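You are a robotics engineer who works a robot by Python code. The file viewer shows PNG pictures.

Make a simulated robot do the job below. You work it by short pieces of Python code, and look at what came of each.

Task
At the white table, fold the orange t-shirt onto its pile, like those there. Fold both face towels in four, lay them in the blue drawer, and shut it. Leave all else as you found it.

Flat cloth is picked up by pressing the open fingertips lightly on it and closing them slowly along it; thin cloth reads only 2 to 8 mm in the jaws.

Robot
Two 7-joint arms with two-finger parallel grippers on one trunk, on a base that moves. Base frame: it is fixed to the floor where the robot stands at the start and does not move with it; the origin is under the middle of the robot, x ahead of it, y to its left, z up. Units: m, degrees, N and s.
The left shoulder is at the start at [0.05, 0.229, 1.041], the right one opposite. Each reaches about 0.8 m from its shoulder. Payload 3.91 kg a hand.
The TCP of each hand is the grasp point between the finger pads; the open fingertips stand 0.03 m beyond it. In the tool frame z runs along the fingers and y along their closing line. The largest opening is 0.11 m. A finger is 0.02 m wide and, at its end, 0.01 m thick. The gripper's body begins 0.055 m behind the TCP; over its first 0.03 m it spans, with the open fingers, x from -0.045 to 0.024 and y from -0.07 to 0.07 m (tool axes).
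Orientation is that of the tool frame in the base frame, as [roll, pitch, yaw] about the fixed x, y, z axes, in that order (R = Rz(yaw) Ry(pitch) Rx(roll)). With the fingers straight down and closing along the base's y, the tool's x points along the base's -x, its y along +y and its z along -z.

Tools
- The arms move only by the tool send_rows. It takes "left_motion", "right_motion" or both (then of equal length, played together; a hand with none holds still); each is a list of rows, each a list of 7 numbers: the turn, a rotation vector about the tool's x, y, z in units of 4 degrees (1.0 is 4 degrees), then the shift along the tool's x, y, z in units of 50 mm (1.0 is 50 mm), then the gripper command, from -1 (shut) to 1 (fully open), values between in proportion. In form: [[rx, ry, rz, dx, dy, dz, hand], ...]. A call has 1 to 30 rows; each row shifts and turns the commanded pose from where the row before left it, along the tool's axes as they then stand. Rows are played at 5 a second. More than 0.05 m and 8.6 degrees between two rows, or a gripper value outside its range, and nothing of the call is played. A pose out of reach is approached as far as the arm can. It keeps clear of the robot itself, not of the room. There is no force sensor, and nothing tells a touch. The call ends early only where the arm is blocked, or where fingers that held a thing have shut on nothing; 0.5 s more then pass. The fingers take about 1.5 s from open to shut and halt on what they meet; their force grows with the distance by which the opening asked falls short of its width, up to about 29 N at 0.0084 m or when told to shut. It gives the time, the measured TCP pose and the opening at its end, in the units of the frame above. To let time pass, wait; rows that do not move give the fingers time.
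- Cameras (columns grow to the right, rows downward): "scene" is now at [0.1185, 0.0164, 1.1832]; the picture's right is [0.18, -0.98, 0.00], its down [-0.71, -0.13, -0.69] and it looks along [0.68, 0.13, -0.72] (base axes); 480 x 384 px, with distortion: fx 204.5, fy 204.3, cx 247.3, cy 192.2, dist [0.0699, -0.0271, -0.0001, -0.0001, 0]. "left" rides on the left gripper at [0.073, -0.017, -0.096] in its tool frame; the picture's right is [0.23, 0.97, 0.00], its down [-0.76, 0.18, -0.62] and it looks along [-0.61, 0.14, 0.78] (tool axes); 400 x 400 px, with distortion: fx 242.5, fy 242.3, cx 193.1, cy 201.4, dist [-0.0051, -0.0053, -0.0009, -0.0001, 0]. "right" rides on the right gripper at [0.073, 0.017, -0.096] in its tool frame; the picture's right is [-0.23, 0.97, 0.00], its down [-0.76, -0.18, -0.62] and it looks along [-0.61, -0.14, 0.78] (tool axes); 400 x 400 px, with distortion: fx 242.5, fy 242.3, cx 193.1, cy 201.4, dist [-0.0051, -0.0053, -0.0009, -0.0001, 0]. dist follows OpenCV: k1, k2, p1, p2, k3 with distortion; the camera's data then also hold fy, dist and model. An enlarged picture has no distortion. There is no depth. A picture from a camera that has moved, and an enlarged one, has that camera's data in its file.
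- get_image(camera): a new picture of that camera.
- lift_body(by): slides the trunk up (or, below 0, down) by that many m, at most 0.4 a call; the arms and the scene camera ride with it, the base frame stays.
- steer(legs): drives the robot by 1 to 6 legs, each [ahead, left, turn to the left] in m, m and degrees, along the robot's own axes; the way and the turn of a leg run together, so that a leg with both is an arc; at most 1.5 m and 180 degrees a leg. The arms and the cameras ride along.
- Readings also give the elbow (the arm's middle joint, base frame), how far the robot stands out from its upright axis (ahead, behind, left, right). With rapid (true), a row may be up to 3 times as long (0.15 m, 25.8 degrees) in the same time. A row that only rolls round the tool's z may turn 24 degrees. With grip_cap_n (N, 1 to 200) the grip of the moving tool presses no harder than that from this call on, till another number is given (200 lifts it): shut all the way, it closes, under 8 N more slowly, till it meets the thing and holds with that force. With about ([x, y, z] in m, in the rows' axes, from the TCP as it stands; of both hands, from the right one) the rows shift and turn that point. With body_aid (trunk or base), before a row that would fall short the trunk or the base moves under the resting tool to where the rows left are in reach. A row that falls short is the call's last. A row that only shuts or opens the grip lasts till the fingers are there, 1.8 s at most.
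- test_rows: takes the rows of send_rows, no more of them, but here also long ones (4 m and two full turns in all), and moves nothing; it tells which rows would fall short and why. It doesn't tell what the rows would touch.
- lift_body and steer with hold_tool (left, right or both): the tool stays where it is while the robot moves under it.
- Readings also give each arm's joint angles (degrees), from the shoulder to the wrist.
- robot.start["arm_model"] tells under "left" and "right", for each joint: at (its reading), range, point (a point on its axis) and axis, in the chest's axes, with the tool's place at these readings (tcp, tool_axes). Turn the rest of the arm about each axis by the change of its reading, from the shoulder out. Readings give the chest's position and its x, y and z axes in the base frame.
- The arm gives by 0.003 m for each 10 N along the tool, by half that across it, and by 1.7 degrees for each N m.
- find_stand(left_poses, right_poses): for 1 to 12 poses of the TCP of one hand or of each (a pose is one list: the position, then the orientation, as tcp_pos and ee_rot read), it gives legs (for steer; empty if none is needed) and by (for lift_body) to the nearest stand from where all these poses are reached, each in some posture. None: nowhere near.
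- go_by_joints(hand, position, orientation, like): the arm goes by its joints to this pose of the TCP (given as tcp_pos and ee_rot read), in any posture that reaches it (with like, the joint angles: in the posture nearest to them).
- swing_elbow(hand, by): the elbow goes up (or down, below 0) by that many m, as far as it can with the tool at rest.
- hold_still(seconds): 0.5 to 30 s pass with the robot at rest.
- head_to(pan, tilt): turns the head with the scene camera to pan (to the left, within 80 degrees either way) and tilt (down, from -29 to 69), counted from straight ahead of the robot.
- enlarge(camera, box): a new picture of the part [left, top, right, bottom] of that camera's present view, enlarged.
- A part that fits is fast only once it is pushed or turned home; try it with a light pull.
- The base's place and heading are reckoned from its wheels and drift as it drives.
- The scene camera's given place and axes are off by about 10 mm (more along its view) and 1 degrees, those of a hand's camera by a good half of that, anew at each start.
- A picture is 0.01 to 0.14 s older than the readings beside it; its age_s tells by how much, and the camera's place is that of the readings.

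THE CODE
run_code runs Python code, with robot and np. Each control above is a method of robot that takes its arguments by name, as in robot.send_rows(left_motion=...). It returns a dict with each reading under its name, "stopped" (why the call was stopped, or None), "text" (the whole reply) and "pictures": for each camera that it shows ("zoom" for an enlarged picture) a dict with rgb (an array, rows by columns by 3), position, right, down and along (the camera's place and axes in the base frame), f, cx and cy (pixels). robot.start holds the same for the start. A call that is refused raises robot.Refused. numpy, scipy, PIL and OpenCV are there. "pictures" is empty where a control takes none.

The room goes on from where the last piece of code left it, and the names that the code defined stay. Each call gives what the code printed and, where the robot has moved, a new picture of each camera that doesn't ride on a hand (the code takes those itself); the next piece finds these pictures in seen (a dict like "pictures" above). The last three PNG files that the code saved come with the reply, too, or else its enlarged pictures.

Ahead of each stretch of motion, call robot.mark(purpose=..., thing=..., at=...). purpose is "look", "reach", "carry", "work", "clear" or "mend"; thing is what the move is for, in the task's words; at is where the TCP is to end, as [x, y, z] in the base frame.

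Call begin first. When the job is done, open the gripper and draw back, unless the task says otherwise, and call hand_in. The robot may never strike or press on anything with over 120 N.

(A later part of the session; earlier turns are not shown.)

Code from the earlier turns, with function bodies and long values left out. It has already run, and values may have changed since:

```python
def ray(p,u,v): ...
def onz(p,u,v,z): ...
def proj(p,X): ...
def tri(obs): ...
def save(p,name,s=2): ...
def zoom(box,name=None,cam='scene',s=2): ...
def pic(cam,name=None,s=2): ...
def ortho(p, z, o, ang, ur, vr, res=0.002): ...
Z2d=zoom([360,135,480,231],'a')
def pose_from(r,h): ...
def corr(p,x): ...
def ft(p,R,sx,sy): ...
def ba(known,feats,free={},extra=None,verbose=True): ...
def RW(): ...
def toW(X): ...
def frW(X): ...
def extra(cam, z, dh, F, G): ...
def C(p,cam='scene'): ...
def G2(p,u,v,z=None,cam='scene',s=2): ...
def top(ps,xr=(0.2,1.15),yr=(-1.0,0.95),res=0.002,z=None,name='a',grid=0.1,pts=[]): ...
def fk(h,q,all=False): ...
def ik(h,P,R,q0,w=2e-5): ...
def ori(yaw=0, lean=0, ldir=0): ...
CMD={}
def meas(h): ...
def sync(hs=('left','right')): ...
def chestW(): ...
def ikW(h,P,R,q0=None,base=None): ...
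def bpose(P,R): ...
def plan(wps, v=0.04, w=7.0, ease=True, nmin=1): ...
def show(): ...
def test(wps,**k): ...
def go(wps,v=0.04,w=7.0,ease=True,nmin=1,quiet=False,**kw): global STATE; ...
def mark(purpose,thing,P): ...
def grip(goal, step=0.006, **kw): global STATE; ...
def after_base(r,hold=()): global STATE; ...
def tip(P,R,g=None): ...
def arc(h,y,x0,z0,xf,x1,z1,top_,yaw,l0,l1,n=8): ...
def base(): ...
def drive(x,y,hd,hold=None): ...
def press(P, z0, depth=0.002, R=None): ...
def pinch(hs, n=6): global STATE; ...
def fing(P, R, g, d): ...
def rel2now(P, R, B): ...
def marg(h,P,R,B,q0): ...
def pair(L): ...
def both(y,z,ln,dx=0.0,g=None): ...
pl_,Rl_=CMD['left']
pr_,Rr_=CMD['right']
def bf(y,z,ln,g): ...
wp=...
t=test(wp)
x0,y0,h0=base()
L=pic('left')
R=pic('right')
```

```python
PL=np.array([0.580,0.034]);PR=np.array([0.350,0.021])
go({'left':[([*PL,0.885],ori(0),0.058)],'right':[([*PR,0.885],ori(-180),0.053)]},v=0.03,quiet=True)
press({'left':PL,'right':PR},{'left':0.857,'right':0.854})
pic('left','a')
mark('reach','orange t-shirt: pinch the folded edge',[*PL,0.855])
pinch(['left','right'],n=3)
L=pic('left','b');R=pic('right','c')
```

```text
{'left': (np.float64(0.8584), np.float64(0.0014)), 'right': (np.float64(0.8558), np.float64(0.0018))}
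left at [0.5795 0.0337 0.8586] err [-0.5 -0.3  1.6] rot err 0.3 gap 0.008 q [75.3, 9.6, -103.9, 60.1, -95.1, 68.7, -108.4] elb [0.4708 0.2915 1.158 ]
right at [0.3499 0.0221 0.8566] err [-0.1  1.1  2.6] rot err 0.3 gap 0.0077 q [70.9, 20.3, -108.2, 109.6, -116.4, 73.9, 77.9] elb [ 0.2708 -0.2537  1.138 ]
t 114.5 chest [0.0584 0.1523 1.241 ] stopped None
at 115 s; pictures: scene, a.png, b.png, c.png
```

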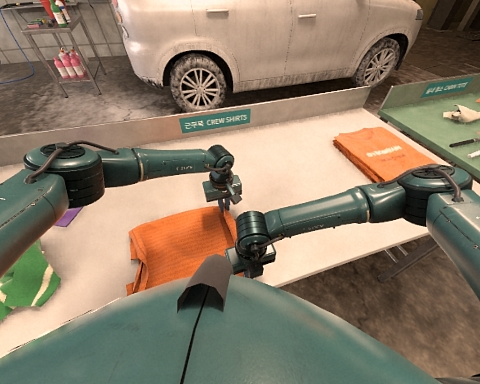

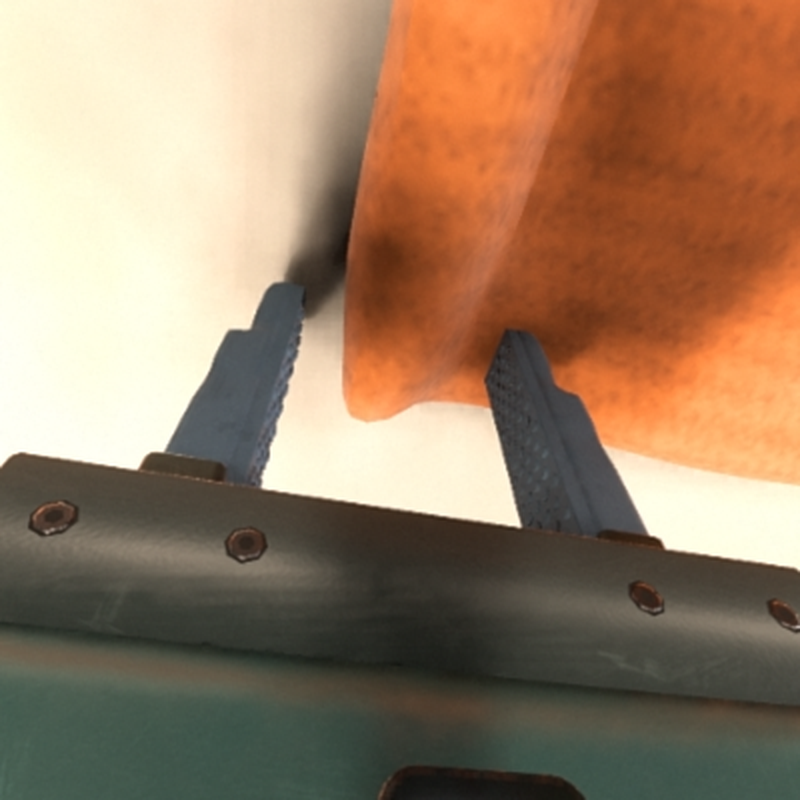

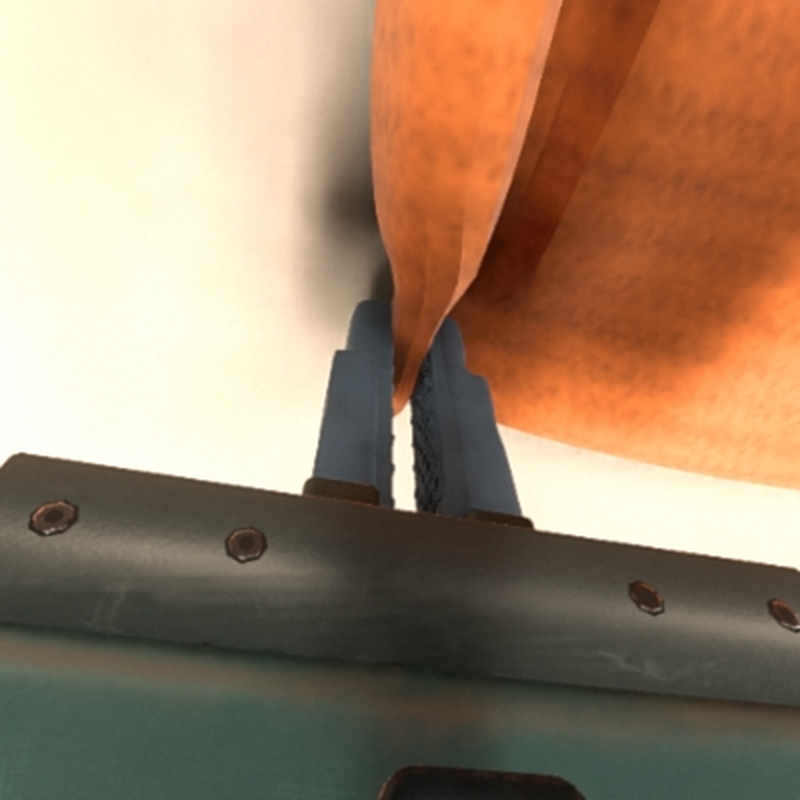

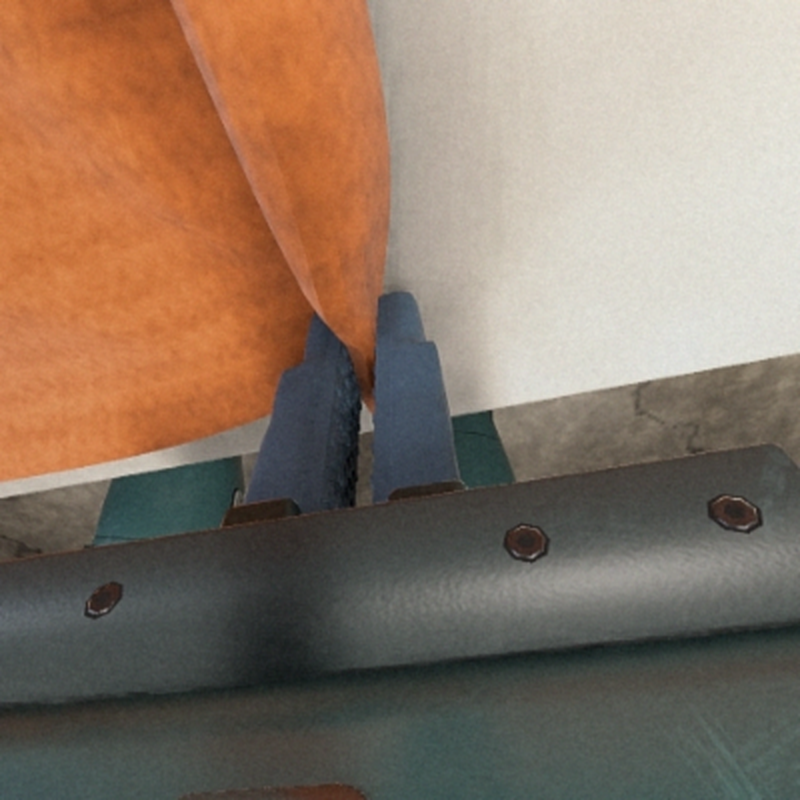

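```python
HW=np.linalg.norm(PL-PR)/2;th0=np.degrees(np.arctan2(*(PL-PR)[::-1]));c0=(PL+PR)/2;print(HW,th0,c0)
def carry(c,z,th,ln,g=None):
    # th: direction from the right hand to the left one; the cloth trails toward th+90 at the pick-up; ln>0 points the fingers toward th-90
    u=np.array([np.cos(np.radians(th)),np.sin(np.radians(th))]);yw=th-th0*max(0,1-(th-th0)/30)
    return tip([*(np.array(c)+HW*u),z+0.0015],ori(yw,ln,yw-90),g),tip([*(np.array(c)-HW*u),z],ori(yw-180,ln,yw-90),g)
print(carry(c0,0.827,th0,0)[0][0],carry(c0,0.827,th0,0)[1][0])
x0,y0,h0=base();hv=np.array([np.cos(np.radians(h0)),np.sin(np.radians(h0))]);cend=np.array([x0,y0])+0.56*hv;print(cend)
Lw=[carry(c0+[0,0.005],0.87,th0,0),carry(c0+[0.01,0.03],1.0,th0+2,0),carry(c0+[0.03,0.03],1.13,th0+12,3),carry(c0+[0.07,0.0],1.205,th0+35,15),carry(cend,1.225,90+h0,32)]
test(pair(Lw),v=0.03,w=5)
for l_,r_ in Lw: print(ikW('left',*l_[:2])[:2],ikW('right',*r_[:2])[:2])
```

```text
0.11518354917261404 3.235015057784576 [0.465  0.0275]
[0.58   0.034  0.8585] [0.35  0.021 0.857]
[ 0.592  -0.0219]
25 rows: every row is in reach
(array([  80.,   13., -103.,   66.,  -93.,   73., -107.]), np.float64(0.0)) (array([  75.,   21., -105.,  114., -111.,   78.,   79.]), np.float64(0.0))
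(array([  92.,   21.,  -97.,   77.,  -86.,   84., -104.]), np.float64(0.0)) (array([ 87.,  18., -92., 117., -93.,  89.,  79.]), np.float64(0.0))
(array([103.,  24., -91.,  75., -79.,  95., -97.]), np.float64(0.0)) (array([100.,  17., -80., 110., -78., 102.,  63.]), np.float64(0.0))
(array([110.,  31., -87.,  79., -80.,  91., -73.]), np.float64(0.0)) (array([109.,  21., -79., 100., -83., 110.,  23.]), np.float64(0.0))
(array([ 109.,   31.,  -84.,   94., -101.,   90.,  -28.]), np.float64(0.0)) (array([111.,  31., -88.,  94., -99.,  88., -27.]), np.float64(0.0))
at 115 s; pictures: scene
```

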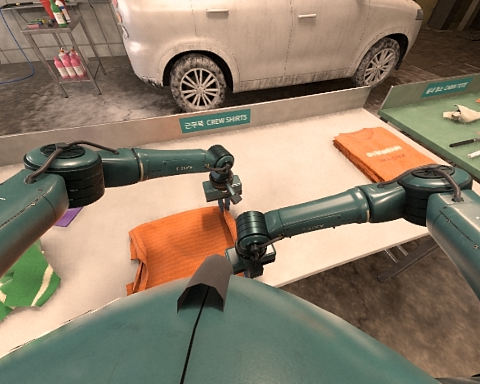

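```python
mark('carry','orange t-shirt to its pile',[0.52,-0.58,0.89])
go(pair(Lw),v=0.025,w=4.5)
S=pic('scene','a');L=pic('left','b');R=pic('right','c')
```

```text
left at [0.6137 0.0929 1.2519] err [ 0.5  0.4 -0. ] rot err 0.2 gap 0.0073 q [115.0, 31.7, -91.9, 94.1, -96.2, 84.8, -27.4] elb [0.4601 0.4139 1.356 ]
right at [ 0.5404 -0.1255  1.2508] err [-0.2  0.7  0.4] rot err 0.2 gap 0.0073 q [114.8, 30.9, -91.7, 94.3, -96.9, 85.1, -26.1] elb [ 0.2281 -0.2949  1.356 ]
t 121.3 chest [0.0588 0.1523 1.2407] stopped None
at 123 s; pictures: scene, a.png, b.png, c.png
```

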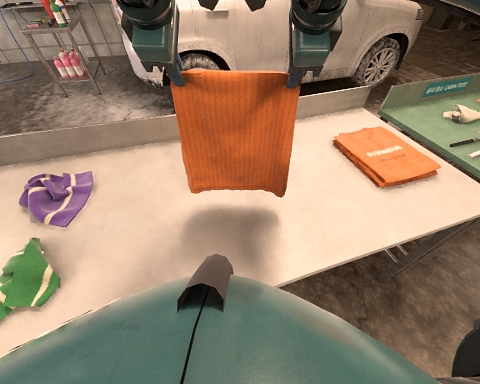

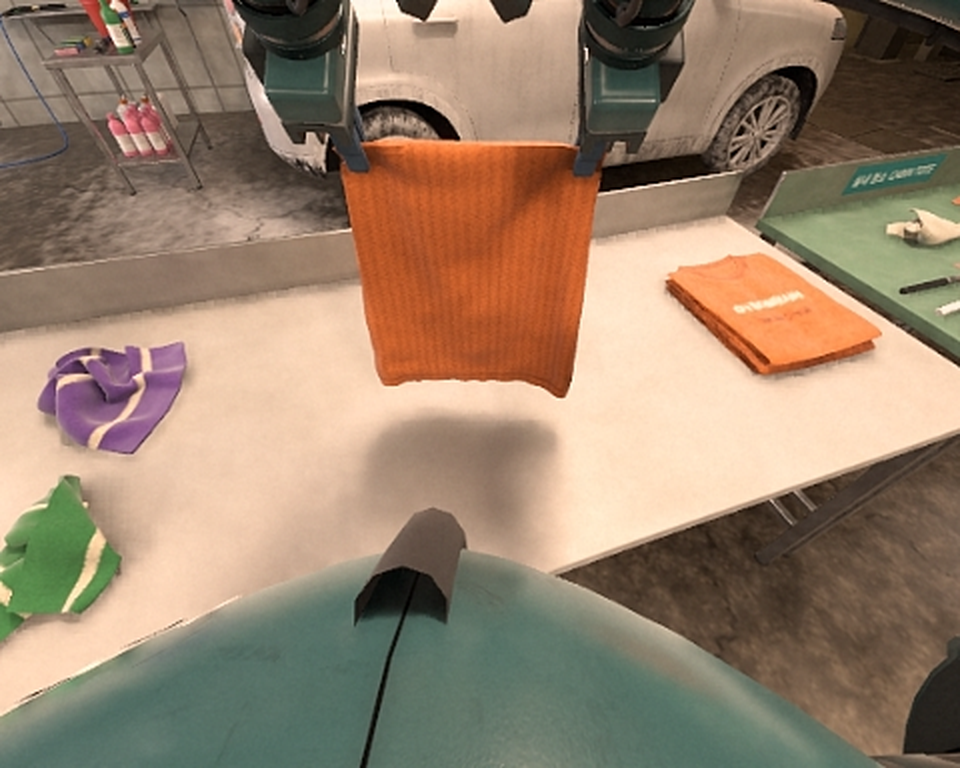

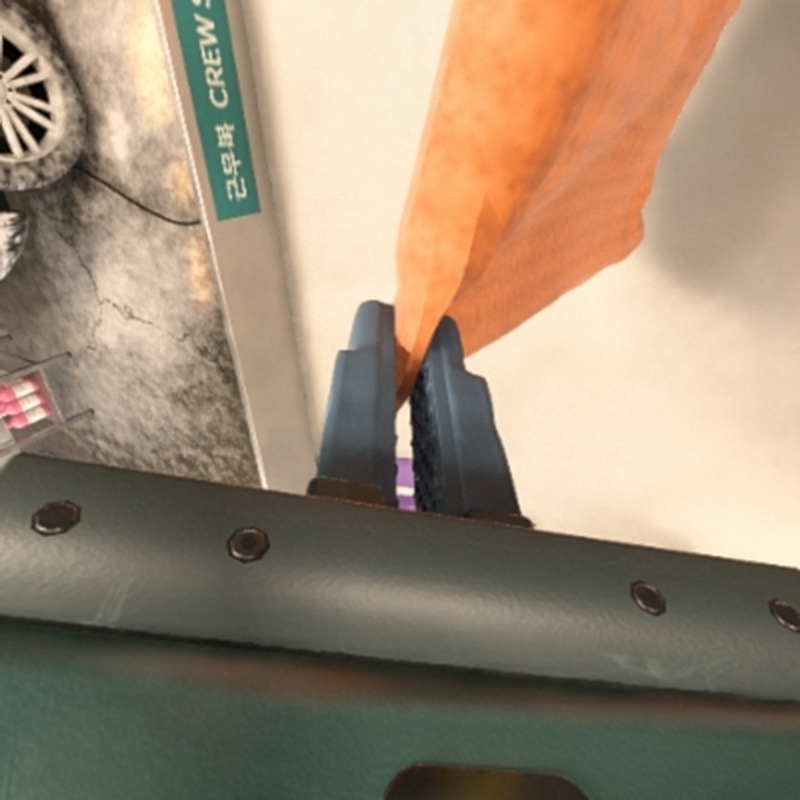

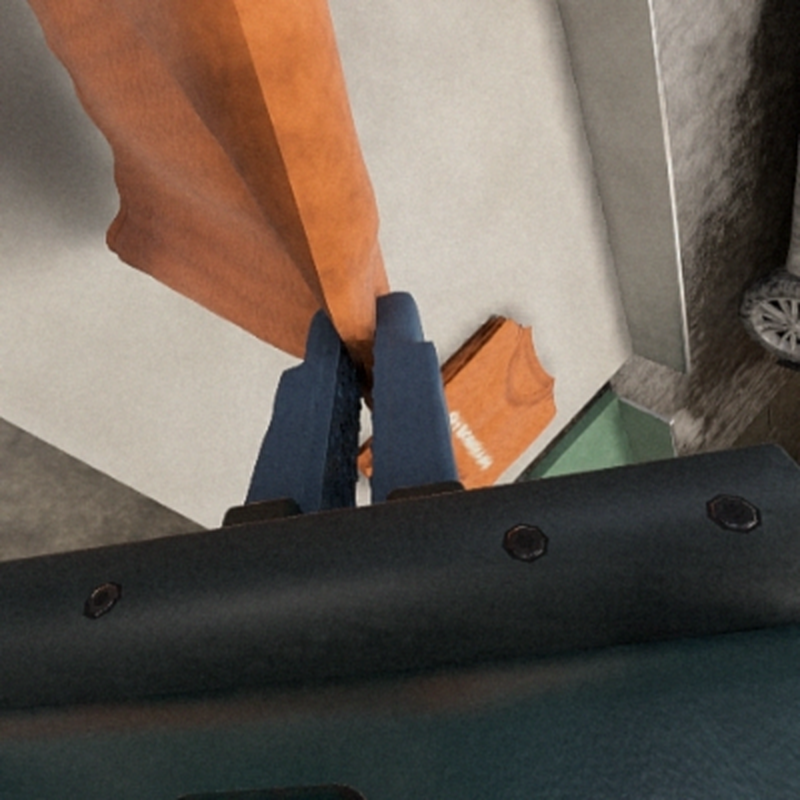

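```python
Za=zoom([175,130,305,234],'a')
print(toW(tri([(C(S),384/2,386/2),(C(L,'left'),640/2,246/2)])[0]),toW(tri([(C(S),562/2,398/2),(C(R,'right'),107/2,243/2)])[0]))
print([G2(R,u,v,0.85,'right') for u,v in [(503,318),(531,327),(554,380),(556,415)]])
for z in (0.84,0.85,0.86): print(z,[G2(S,u,v,z)[:2] for u,v in [(668,274),(768,366),(882,334)]])
for a,b in [((176,120),(531,327)),((434,117),(554,380))]:
    print(toW(tri([(C(Z2d),a[0]/2,a[1]/2),(C(R,'right'),b[0]/2,b[1]/2)])[0]))
```

```text
[0.5974 0.1209 0.9201] [ 0.4998 -0.127   0.9134]
[array([ 0.8058, -0.5372,  0.85  ]), array([ 0.8429, -0.5943,  0.85  ]), array([ 0.8452, -0.7338,  0.85  ]), array([ 0.8217, -0.8145,  0.85  ])]
0.84 [array([ 0.8265, -0.5657]), array([ 0.5074, -0.5665]), array([ 0.5125, -0.847 ])]
0.85 [array([ 0.8144, -0.5536]), array([ 0.5011, -0.5544]), array([ 0.506 , -0.8299])]
0.86 [array([ 0.8024, -0.5416]), array([ 0.4947, -0.5423]), array([ 0.4996, -0.8128])]
[ 0.8507 -0.6096  0.8398]
[ 0.8532 -0.7533  0.841 ]
at 123 s; pictures: a.png
```

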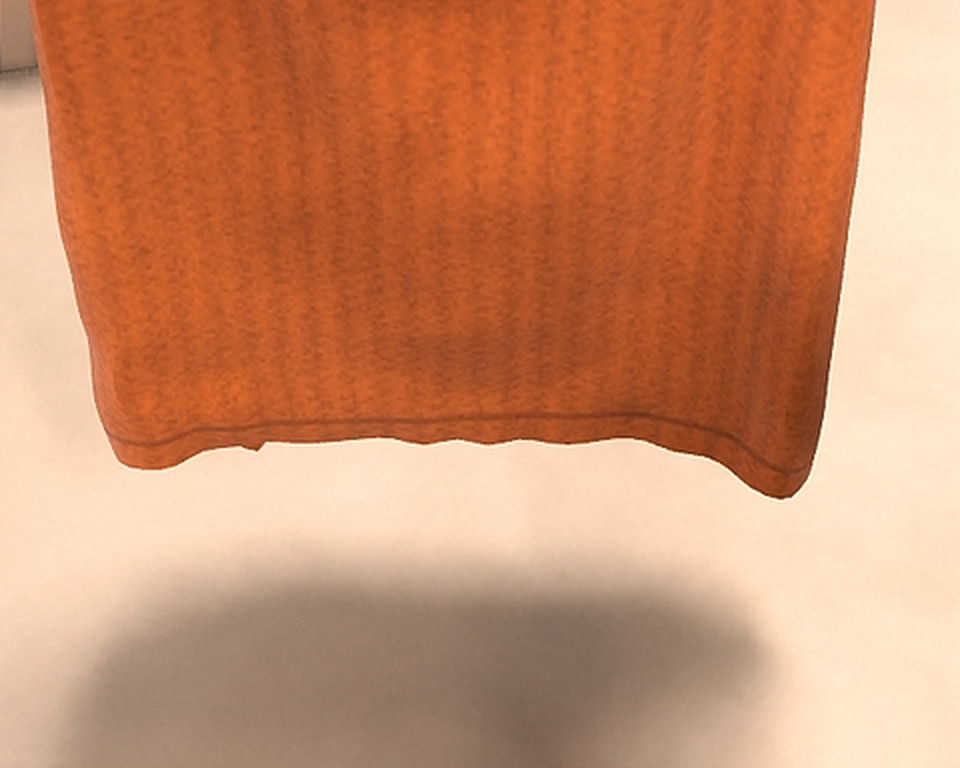

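```python
drive(0.105,-0.69,0.0)
S=pic('scene','a');L=pic('left','b');R=pic('right','c')
```

```text
left at [ 0.6508 -0.5772  1.2518] err [0. 0. 0.] rot err 0.0 gap 0.0073 q [115.0, 31.6, -91.9, 94.1, -96.2, 84.8, -27.4] elb [ 0.4074 -0.3166  1.3561]
right at [ 0.6462 -0.8066  1.2503] err [0. 0. 0.] rot err 0.0 gap 0.0073 q [114.8, 30.9, -91.8, 94.4, -96.9, 85.0, -25.9] elb [ 0.3997 -1.062   1.3559]
t 134.6 chest [ 0.1036 -0.6869  1.2405] stopped stopped in leg 1: the robot was blocked (the scanner: something stands in the base's way); the commanded pose is now the measured one
[-0.1023, -0.9483, -25.3] [-0.461, 0.042]
base (np.float64(0.10262954895426205), np.float64(-0.6833699844750608), np.float64(-0.8000000000000007))
at 135 s; pictures: scene, a.png, b.png, c.png
```

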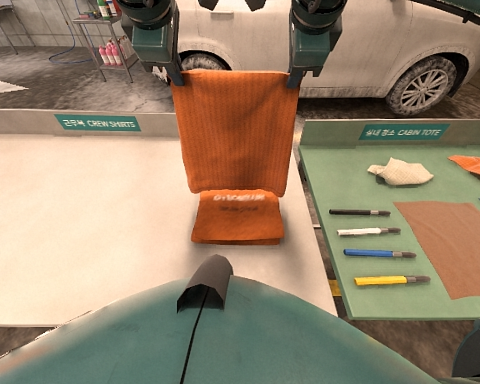

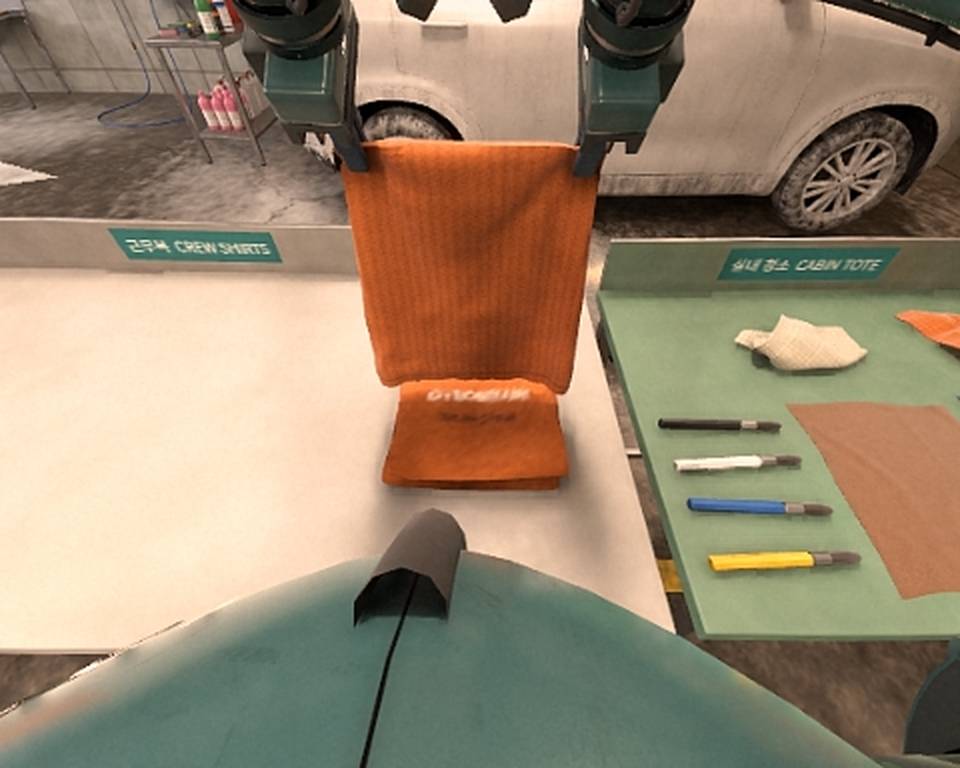

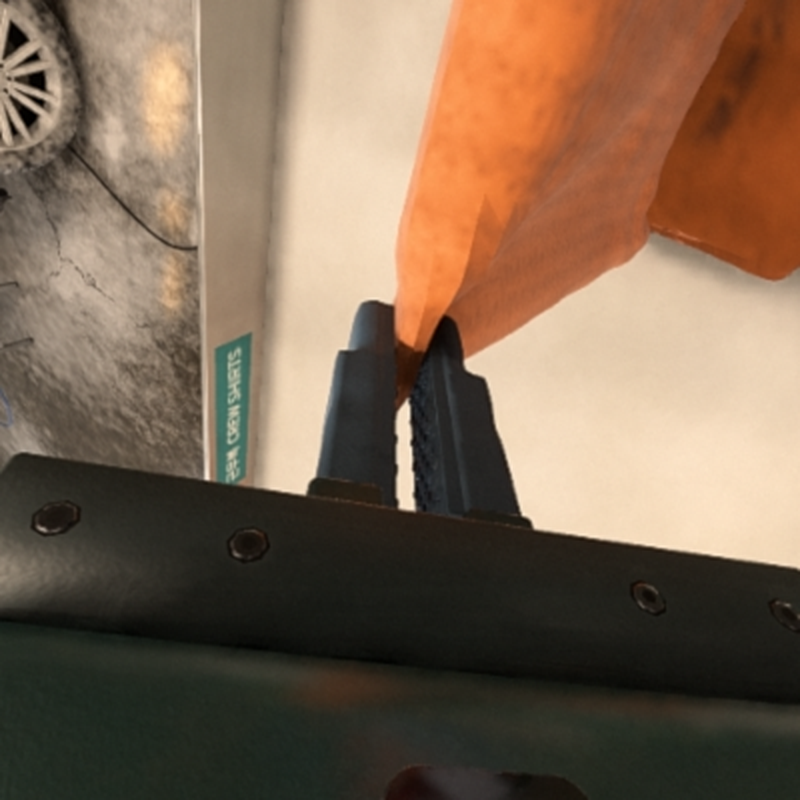

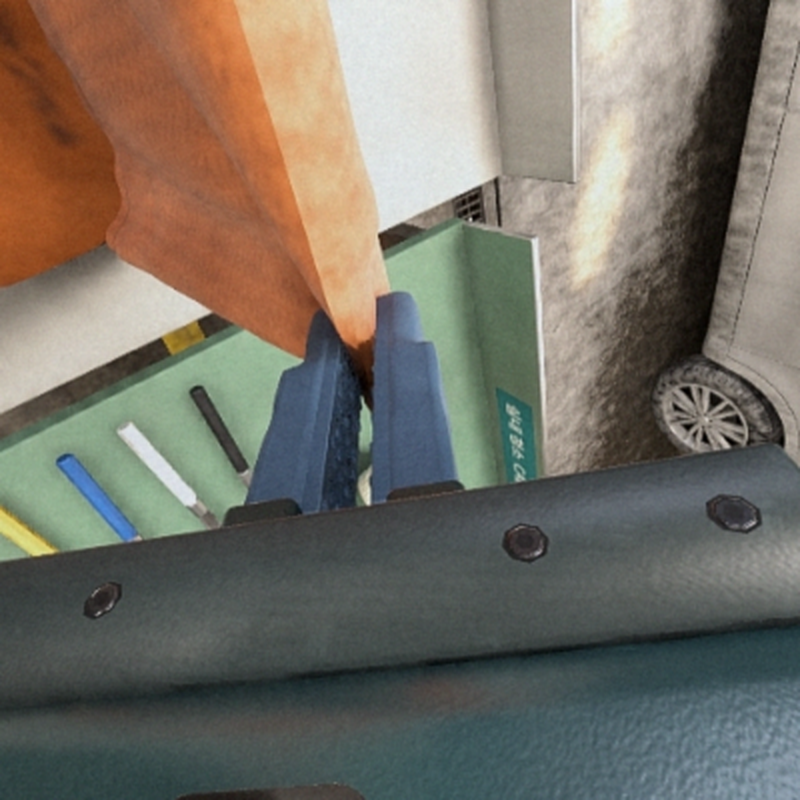

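```python
Zp=zoom([180,170,300,266],'a');Zs=zoom([150,50,320,186],'b')
_=top([S,Zp],res=0.001,name='c',xr=(0.25,0.95),yr=(-1.0,-0.4),z=0.848,grid=0.05)
print(G2(L,775,280,0.848,'left'),G2(L,655,232,0.848,'left'),G2(R,0,286,0.848,'right'),G2(R,105,243,0.848,'right'))
```

```text
[ 0.5238 -0.5549  0.848 ] [ 0.6236 -0.5588  0.848 ] [ 0.5182 -0.8299  0.848 ] [ 0.6052 -0.83    0.848 ]
at 135 s; pictures: a.png, b.png, c.png
```

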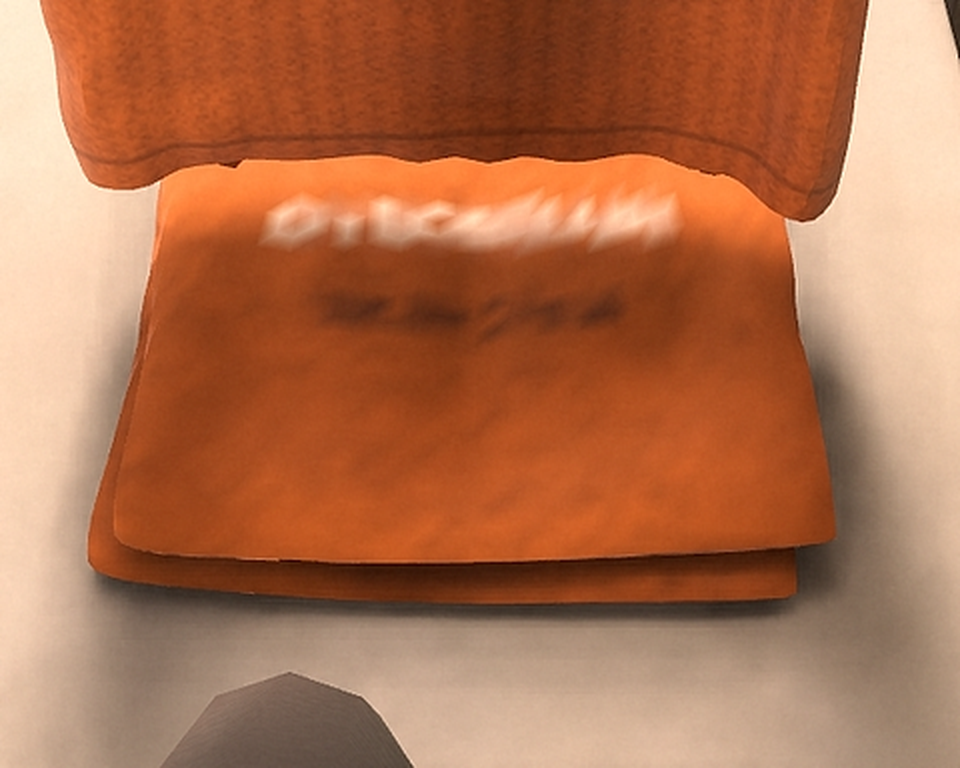

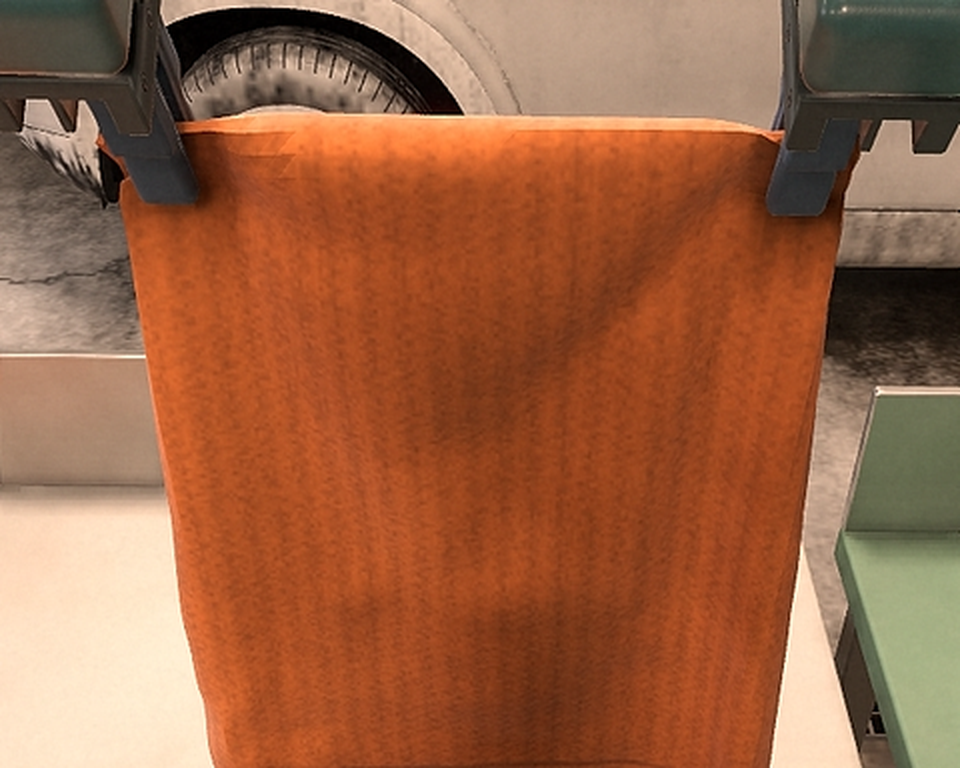

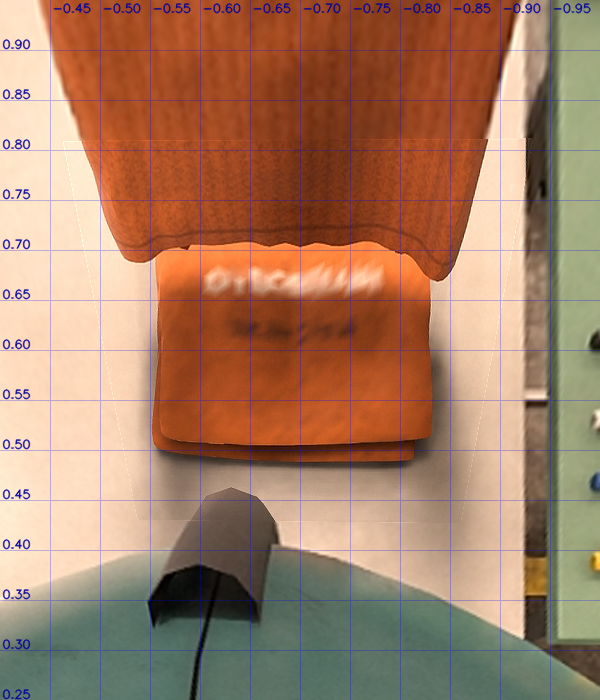

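```python
def lay(x,z,ln,y=-0.692,g=None): return tip([x,y+HW,z+0.001],ori(90,ln,0),g),tip([x,y-HW,z],ori(-90,ln,0),g)
Lw=[lay(0.76,1.225,36),lay(0.845,1.215,40),lay(0.858,1.185,40),lay(0.835,1.155,40),lay(0.78,1.122,40)]
t=test(pair(Lw),v=0.02)
if 'every row' in t: go(pair(Lw),v=[0.025,0.02,0.012,0.015,0.018])
S=pic('scene');zoom([170,90,310,202],'a');L=pic('left','b');R=pic('right','c')
```

```text
18 rows: every row is in reach
left at [ 0.7605 -0.5767  1.146 ] err [-0.2  0.1  0. ] rot err 0.4 gap 0.0073 q [101.5, 25.0, -98.6, 78.2, -113.4, 66.4, -28.9] elb [ 0.4425 -0.3503  1.2948]
right at [ 0.7607 -0.8077  1.1445] err [ 0.  -0.5 -0.5] rot err 0.1 gap 0.0073 q [100.8, 24.1, -98.0, 76.9, -113.2, 65.4, -30.8] elb [ 0.4353 -1.0294  1.292 ]
t 138.9 chest [ 0.1037 -0.6869  1.2405] stopped None
at 140 s; pictures: scene, a.png, b.png, c.png
```

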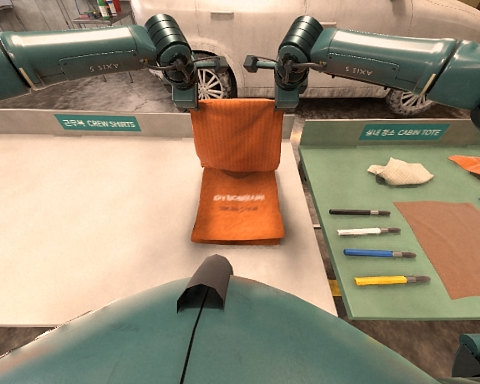

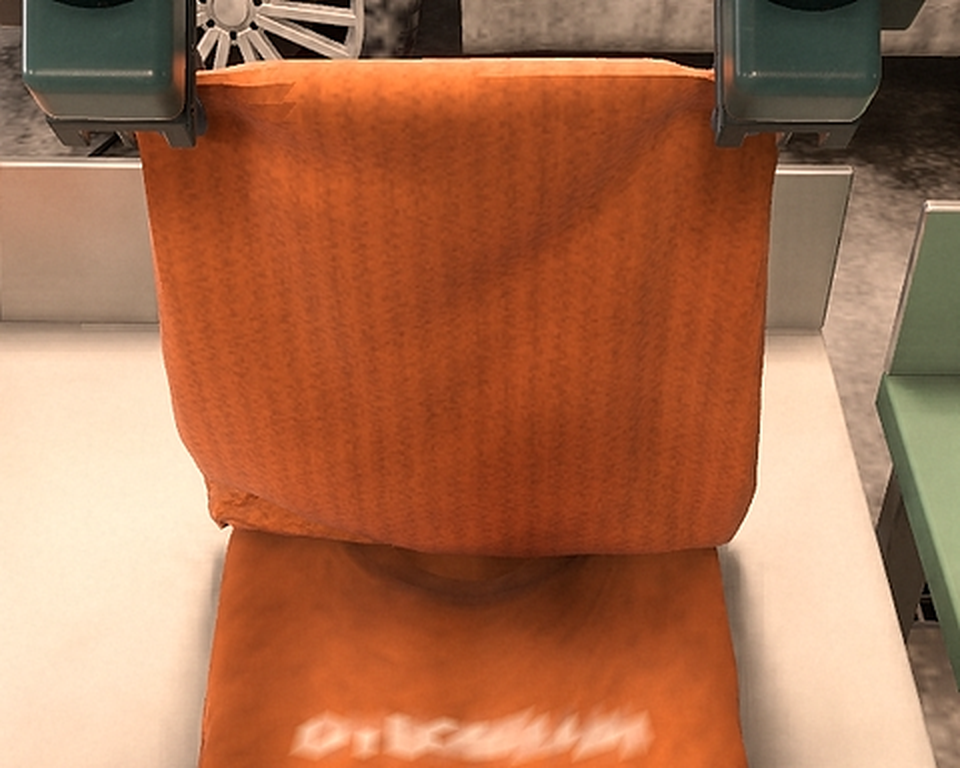

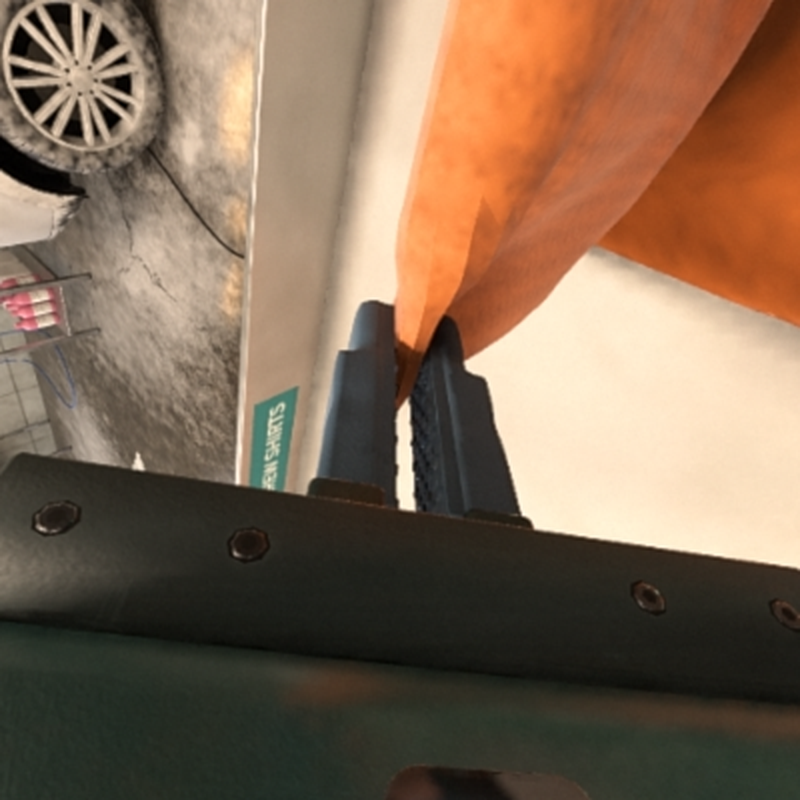

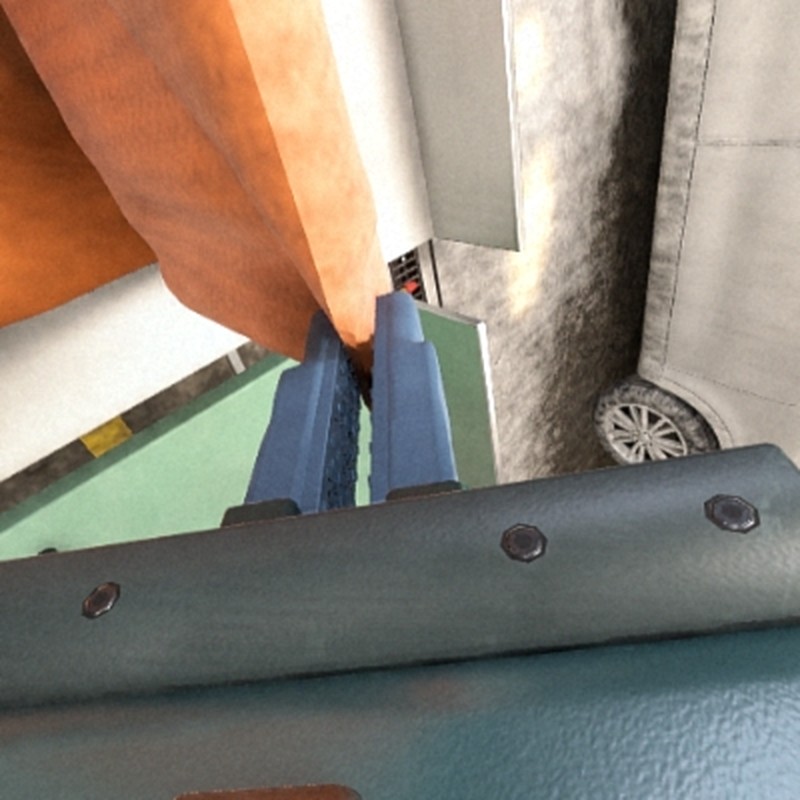

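```python
zoom([190,145,240,185],'a');zoom([245,148,295,188],'b')
```

```text
at 140 s; pictures: a.png, b.png
```

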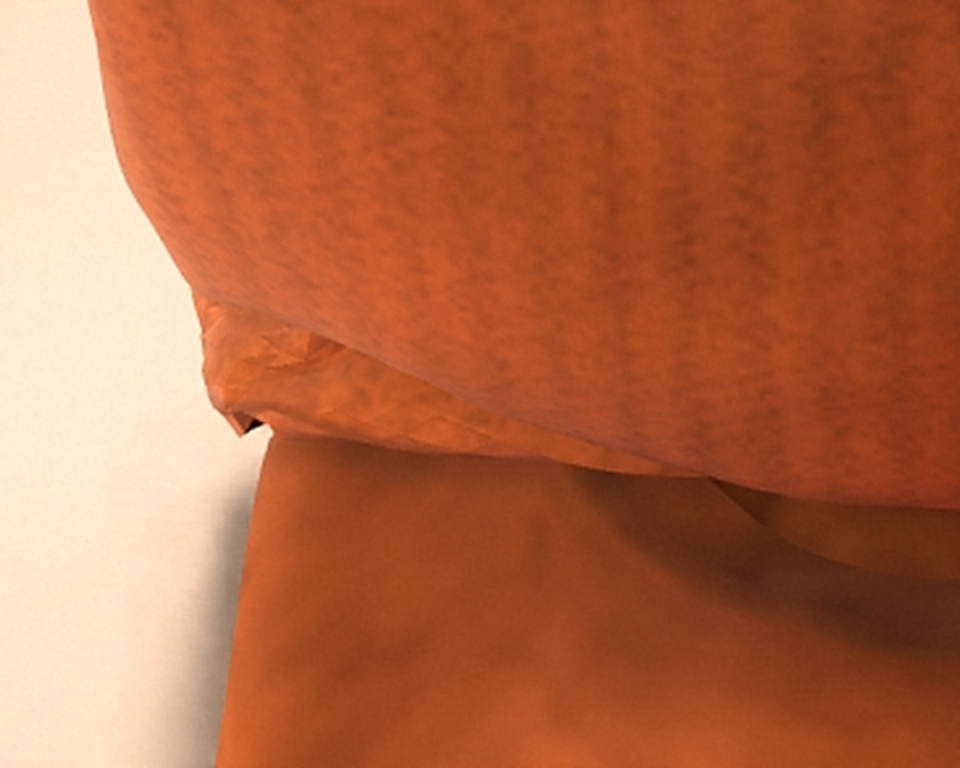

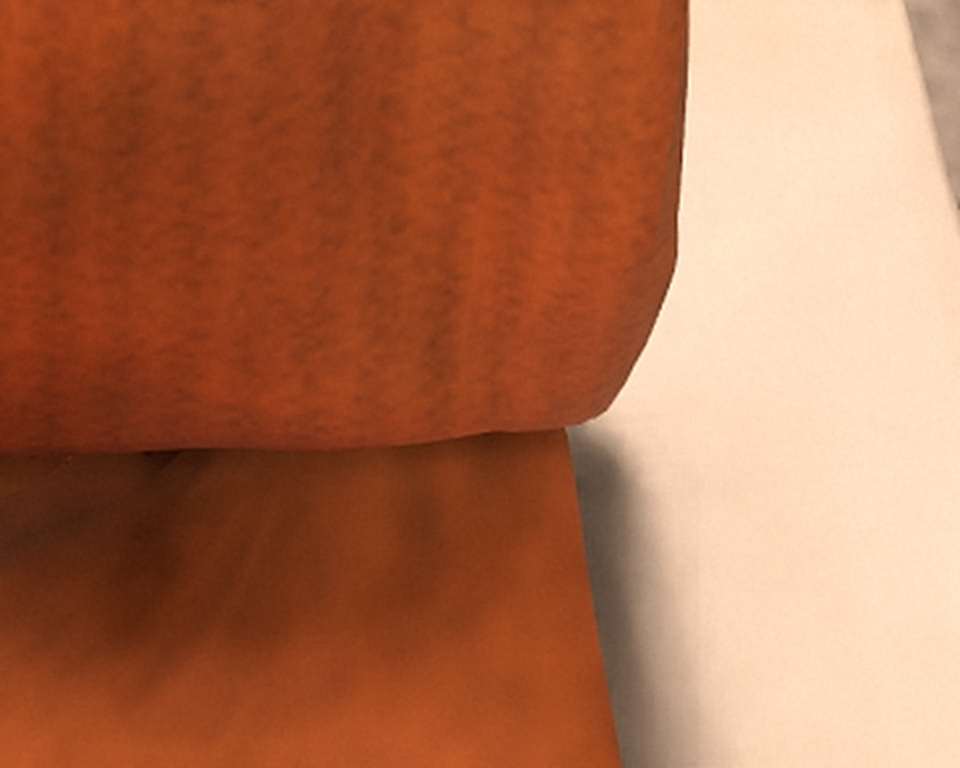

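```python
for ln in (42,38,34,30,26):
    Lw=[lay(0.705,1.068,40),lay(0.625,0.985,(40+ln)/2),lay(0.565,0.92,ln),lay(0.540,0.89,ln)]
    t=test(pair(Lw+[lay(0.522,0.872,ln)]),v=0.02)
    if 'every row' in t: go(pair(Lw),v=0.02);break
print(ln)
S=pic('scene');Zp=zoom([170,140,310,252],'a');L=pic('left','b');_=top([S,Zp],res=0.001,name='c',xr=(0.35,1.0),yr=(-1.0,-0.4),z=0.865,grid=0.05)
```

```text
20 rows: every row is in reach
left at [ 0.5192 -0.5769  0.9132] err [-0.7 -0.1 -0.1] rot err 0.4 gap 0.0073 q [77.7, 34.3, -118.0, 123.8, -161.9, 79.5, 21.3] elb [ 0.4173 -0.3024  1.1751]
right at [ 0.52   -0.8073  0.9126] err [ 0.1 -0.1  0.3] rot err 0.3 gap 0.0073 q [77.6, 34.8, -117.7, 123.3, -162.3, 77.5, 19.0] elb [ 0.4046 -1.0827  1.1751]
t 144.1 chest [ 0.1036 -0.6869  1.2408] stopped None
42
at 144 s; pictures: scene, a.png, b.png, c.png
```

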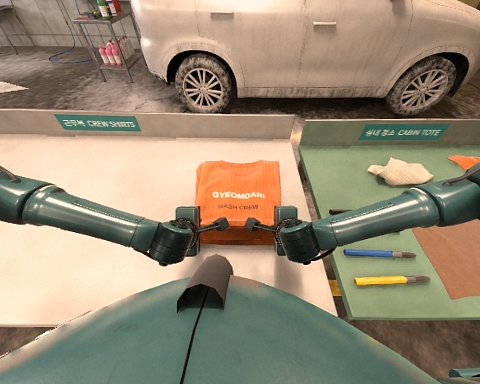

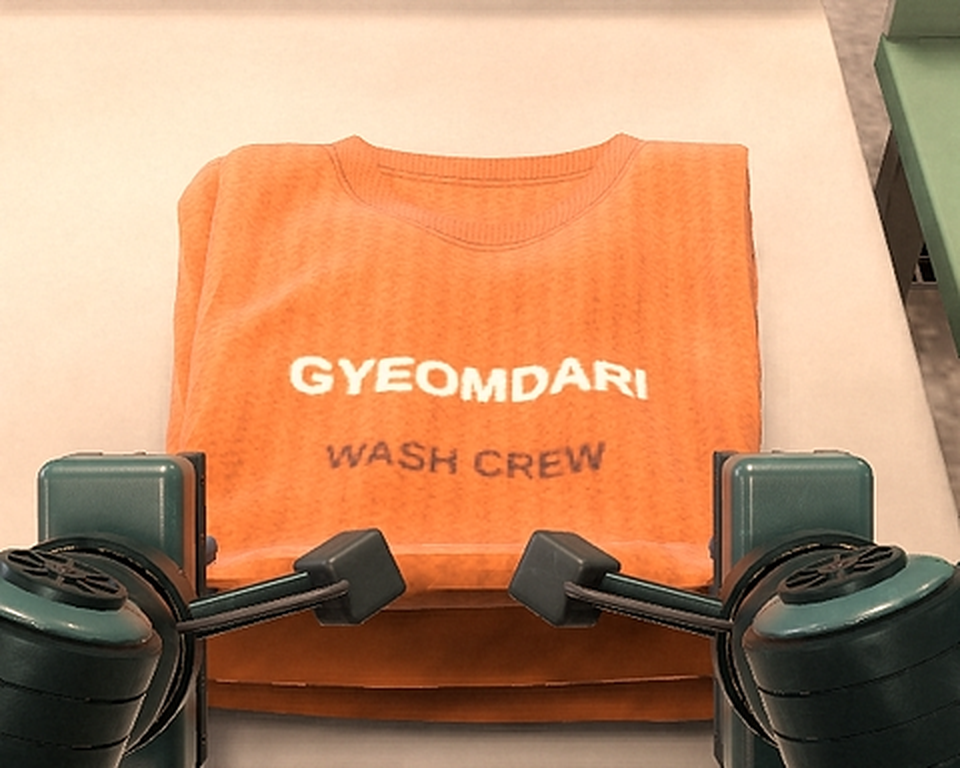

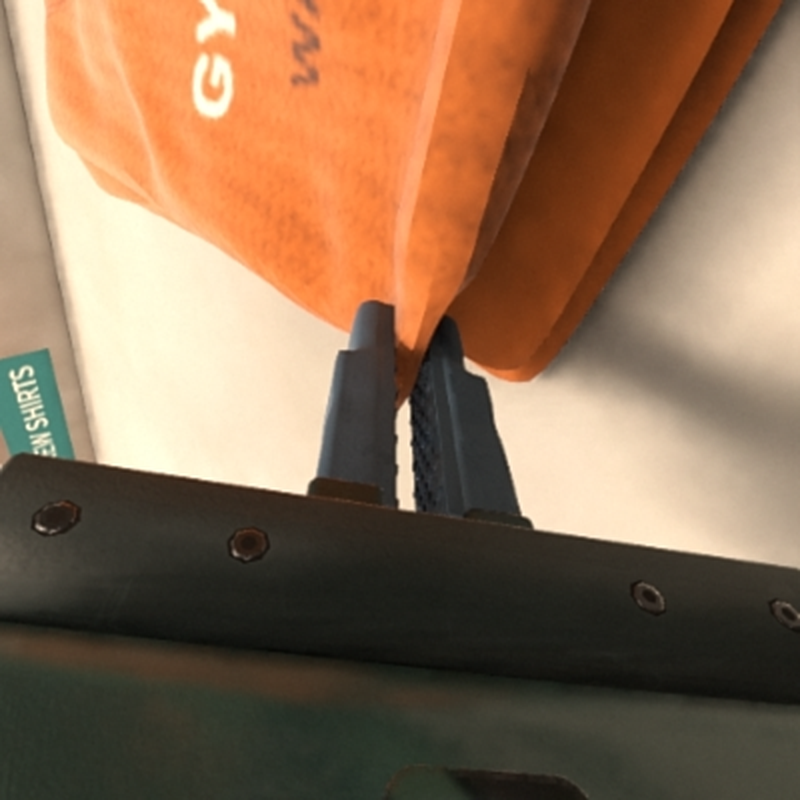

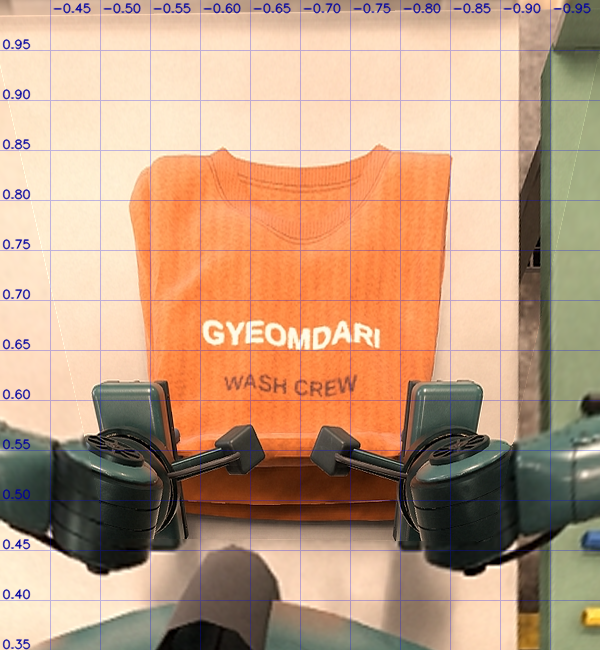

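```python
R=pic('right','c');ZL=zoom([0,0,150,150],'b',cam='left');ZR=zoom([250,0,400,150],'a',cam='right')
print('left side',toW(tri([(C(Zp),180/2,205/2),(C(L,'left'),100/2,190/2)])[0]),tri([(C(Zp),180/2,205/2),(C(L,'left'),100/2,190/2)])[1])
print('left sh',toW(tri([(C(Zp),236/2,149/2),(C(L,'left'),50/2,120/2)])[0]),tri([(C(Zp),236/2,149/2),(C(L,'left'),50/2,120/2)])[1])
print('G',toW(tri([(C(Zp),292/2,375/2),(C(L,'left'),213/2,118/2)])[0]))
print('W',toW(tri([(C(Zp),328/2,446/2),(C(L,'left'),291/2,84/2)])[0]))
```

```text
left side [ 0.7822 -0.5341  0.874 ] [0.000819269876609532, 0.0008192698766092208]
left sh [ 0.8192 -0.5612  0.8822] [0.0008821410701657099, 0.0008821410701663312]
G [ 0.6511 -0.6068  0.8838]
W [ 0.6066 -0.6275  0.8858]
at 144 s; pictures: c.png, b.png, a.png
```

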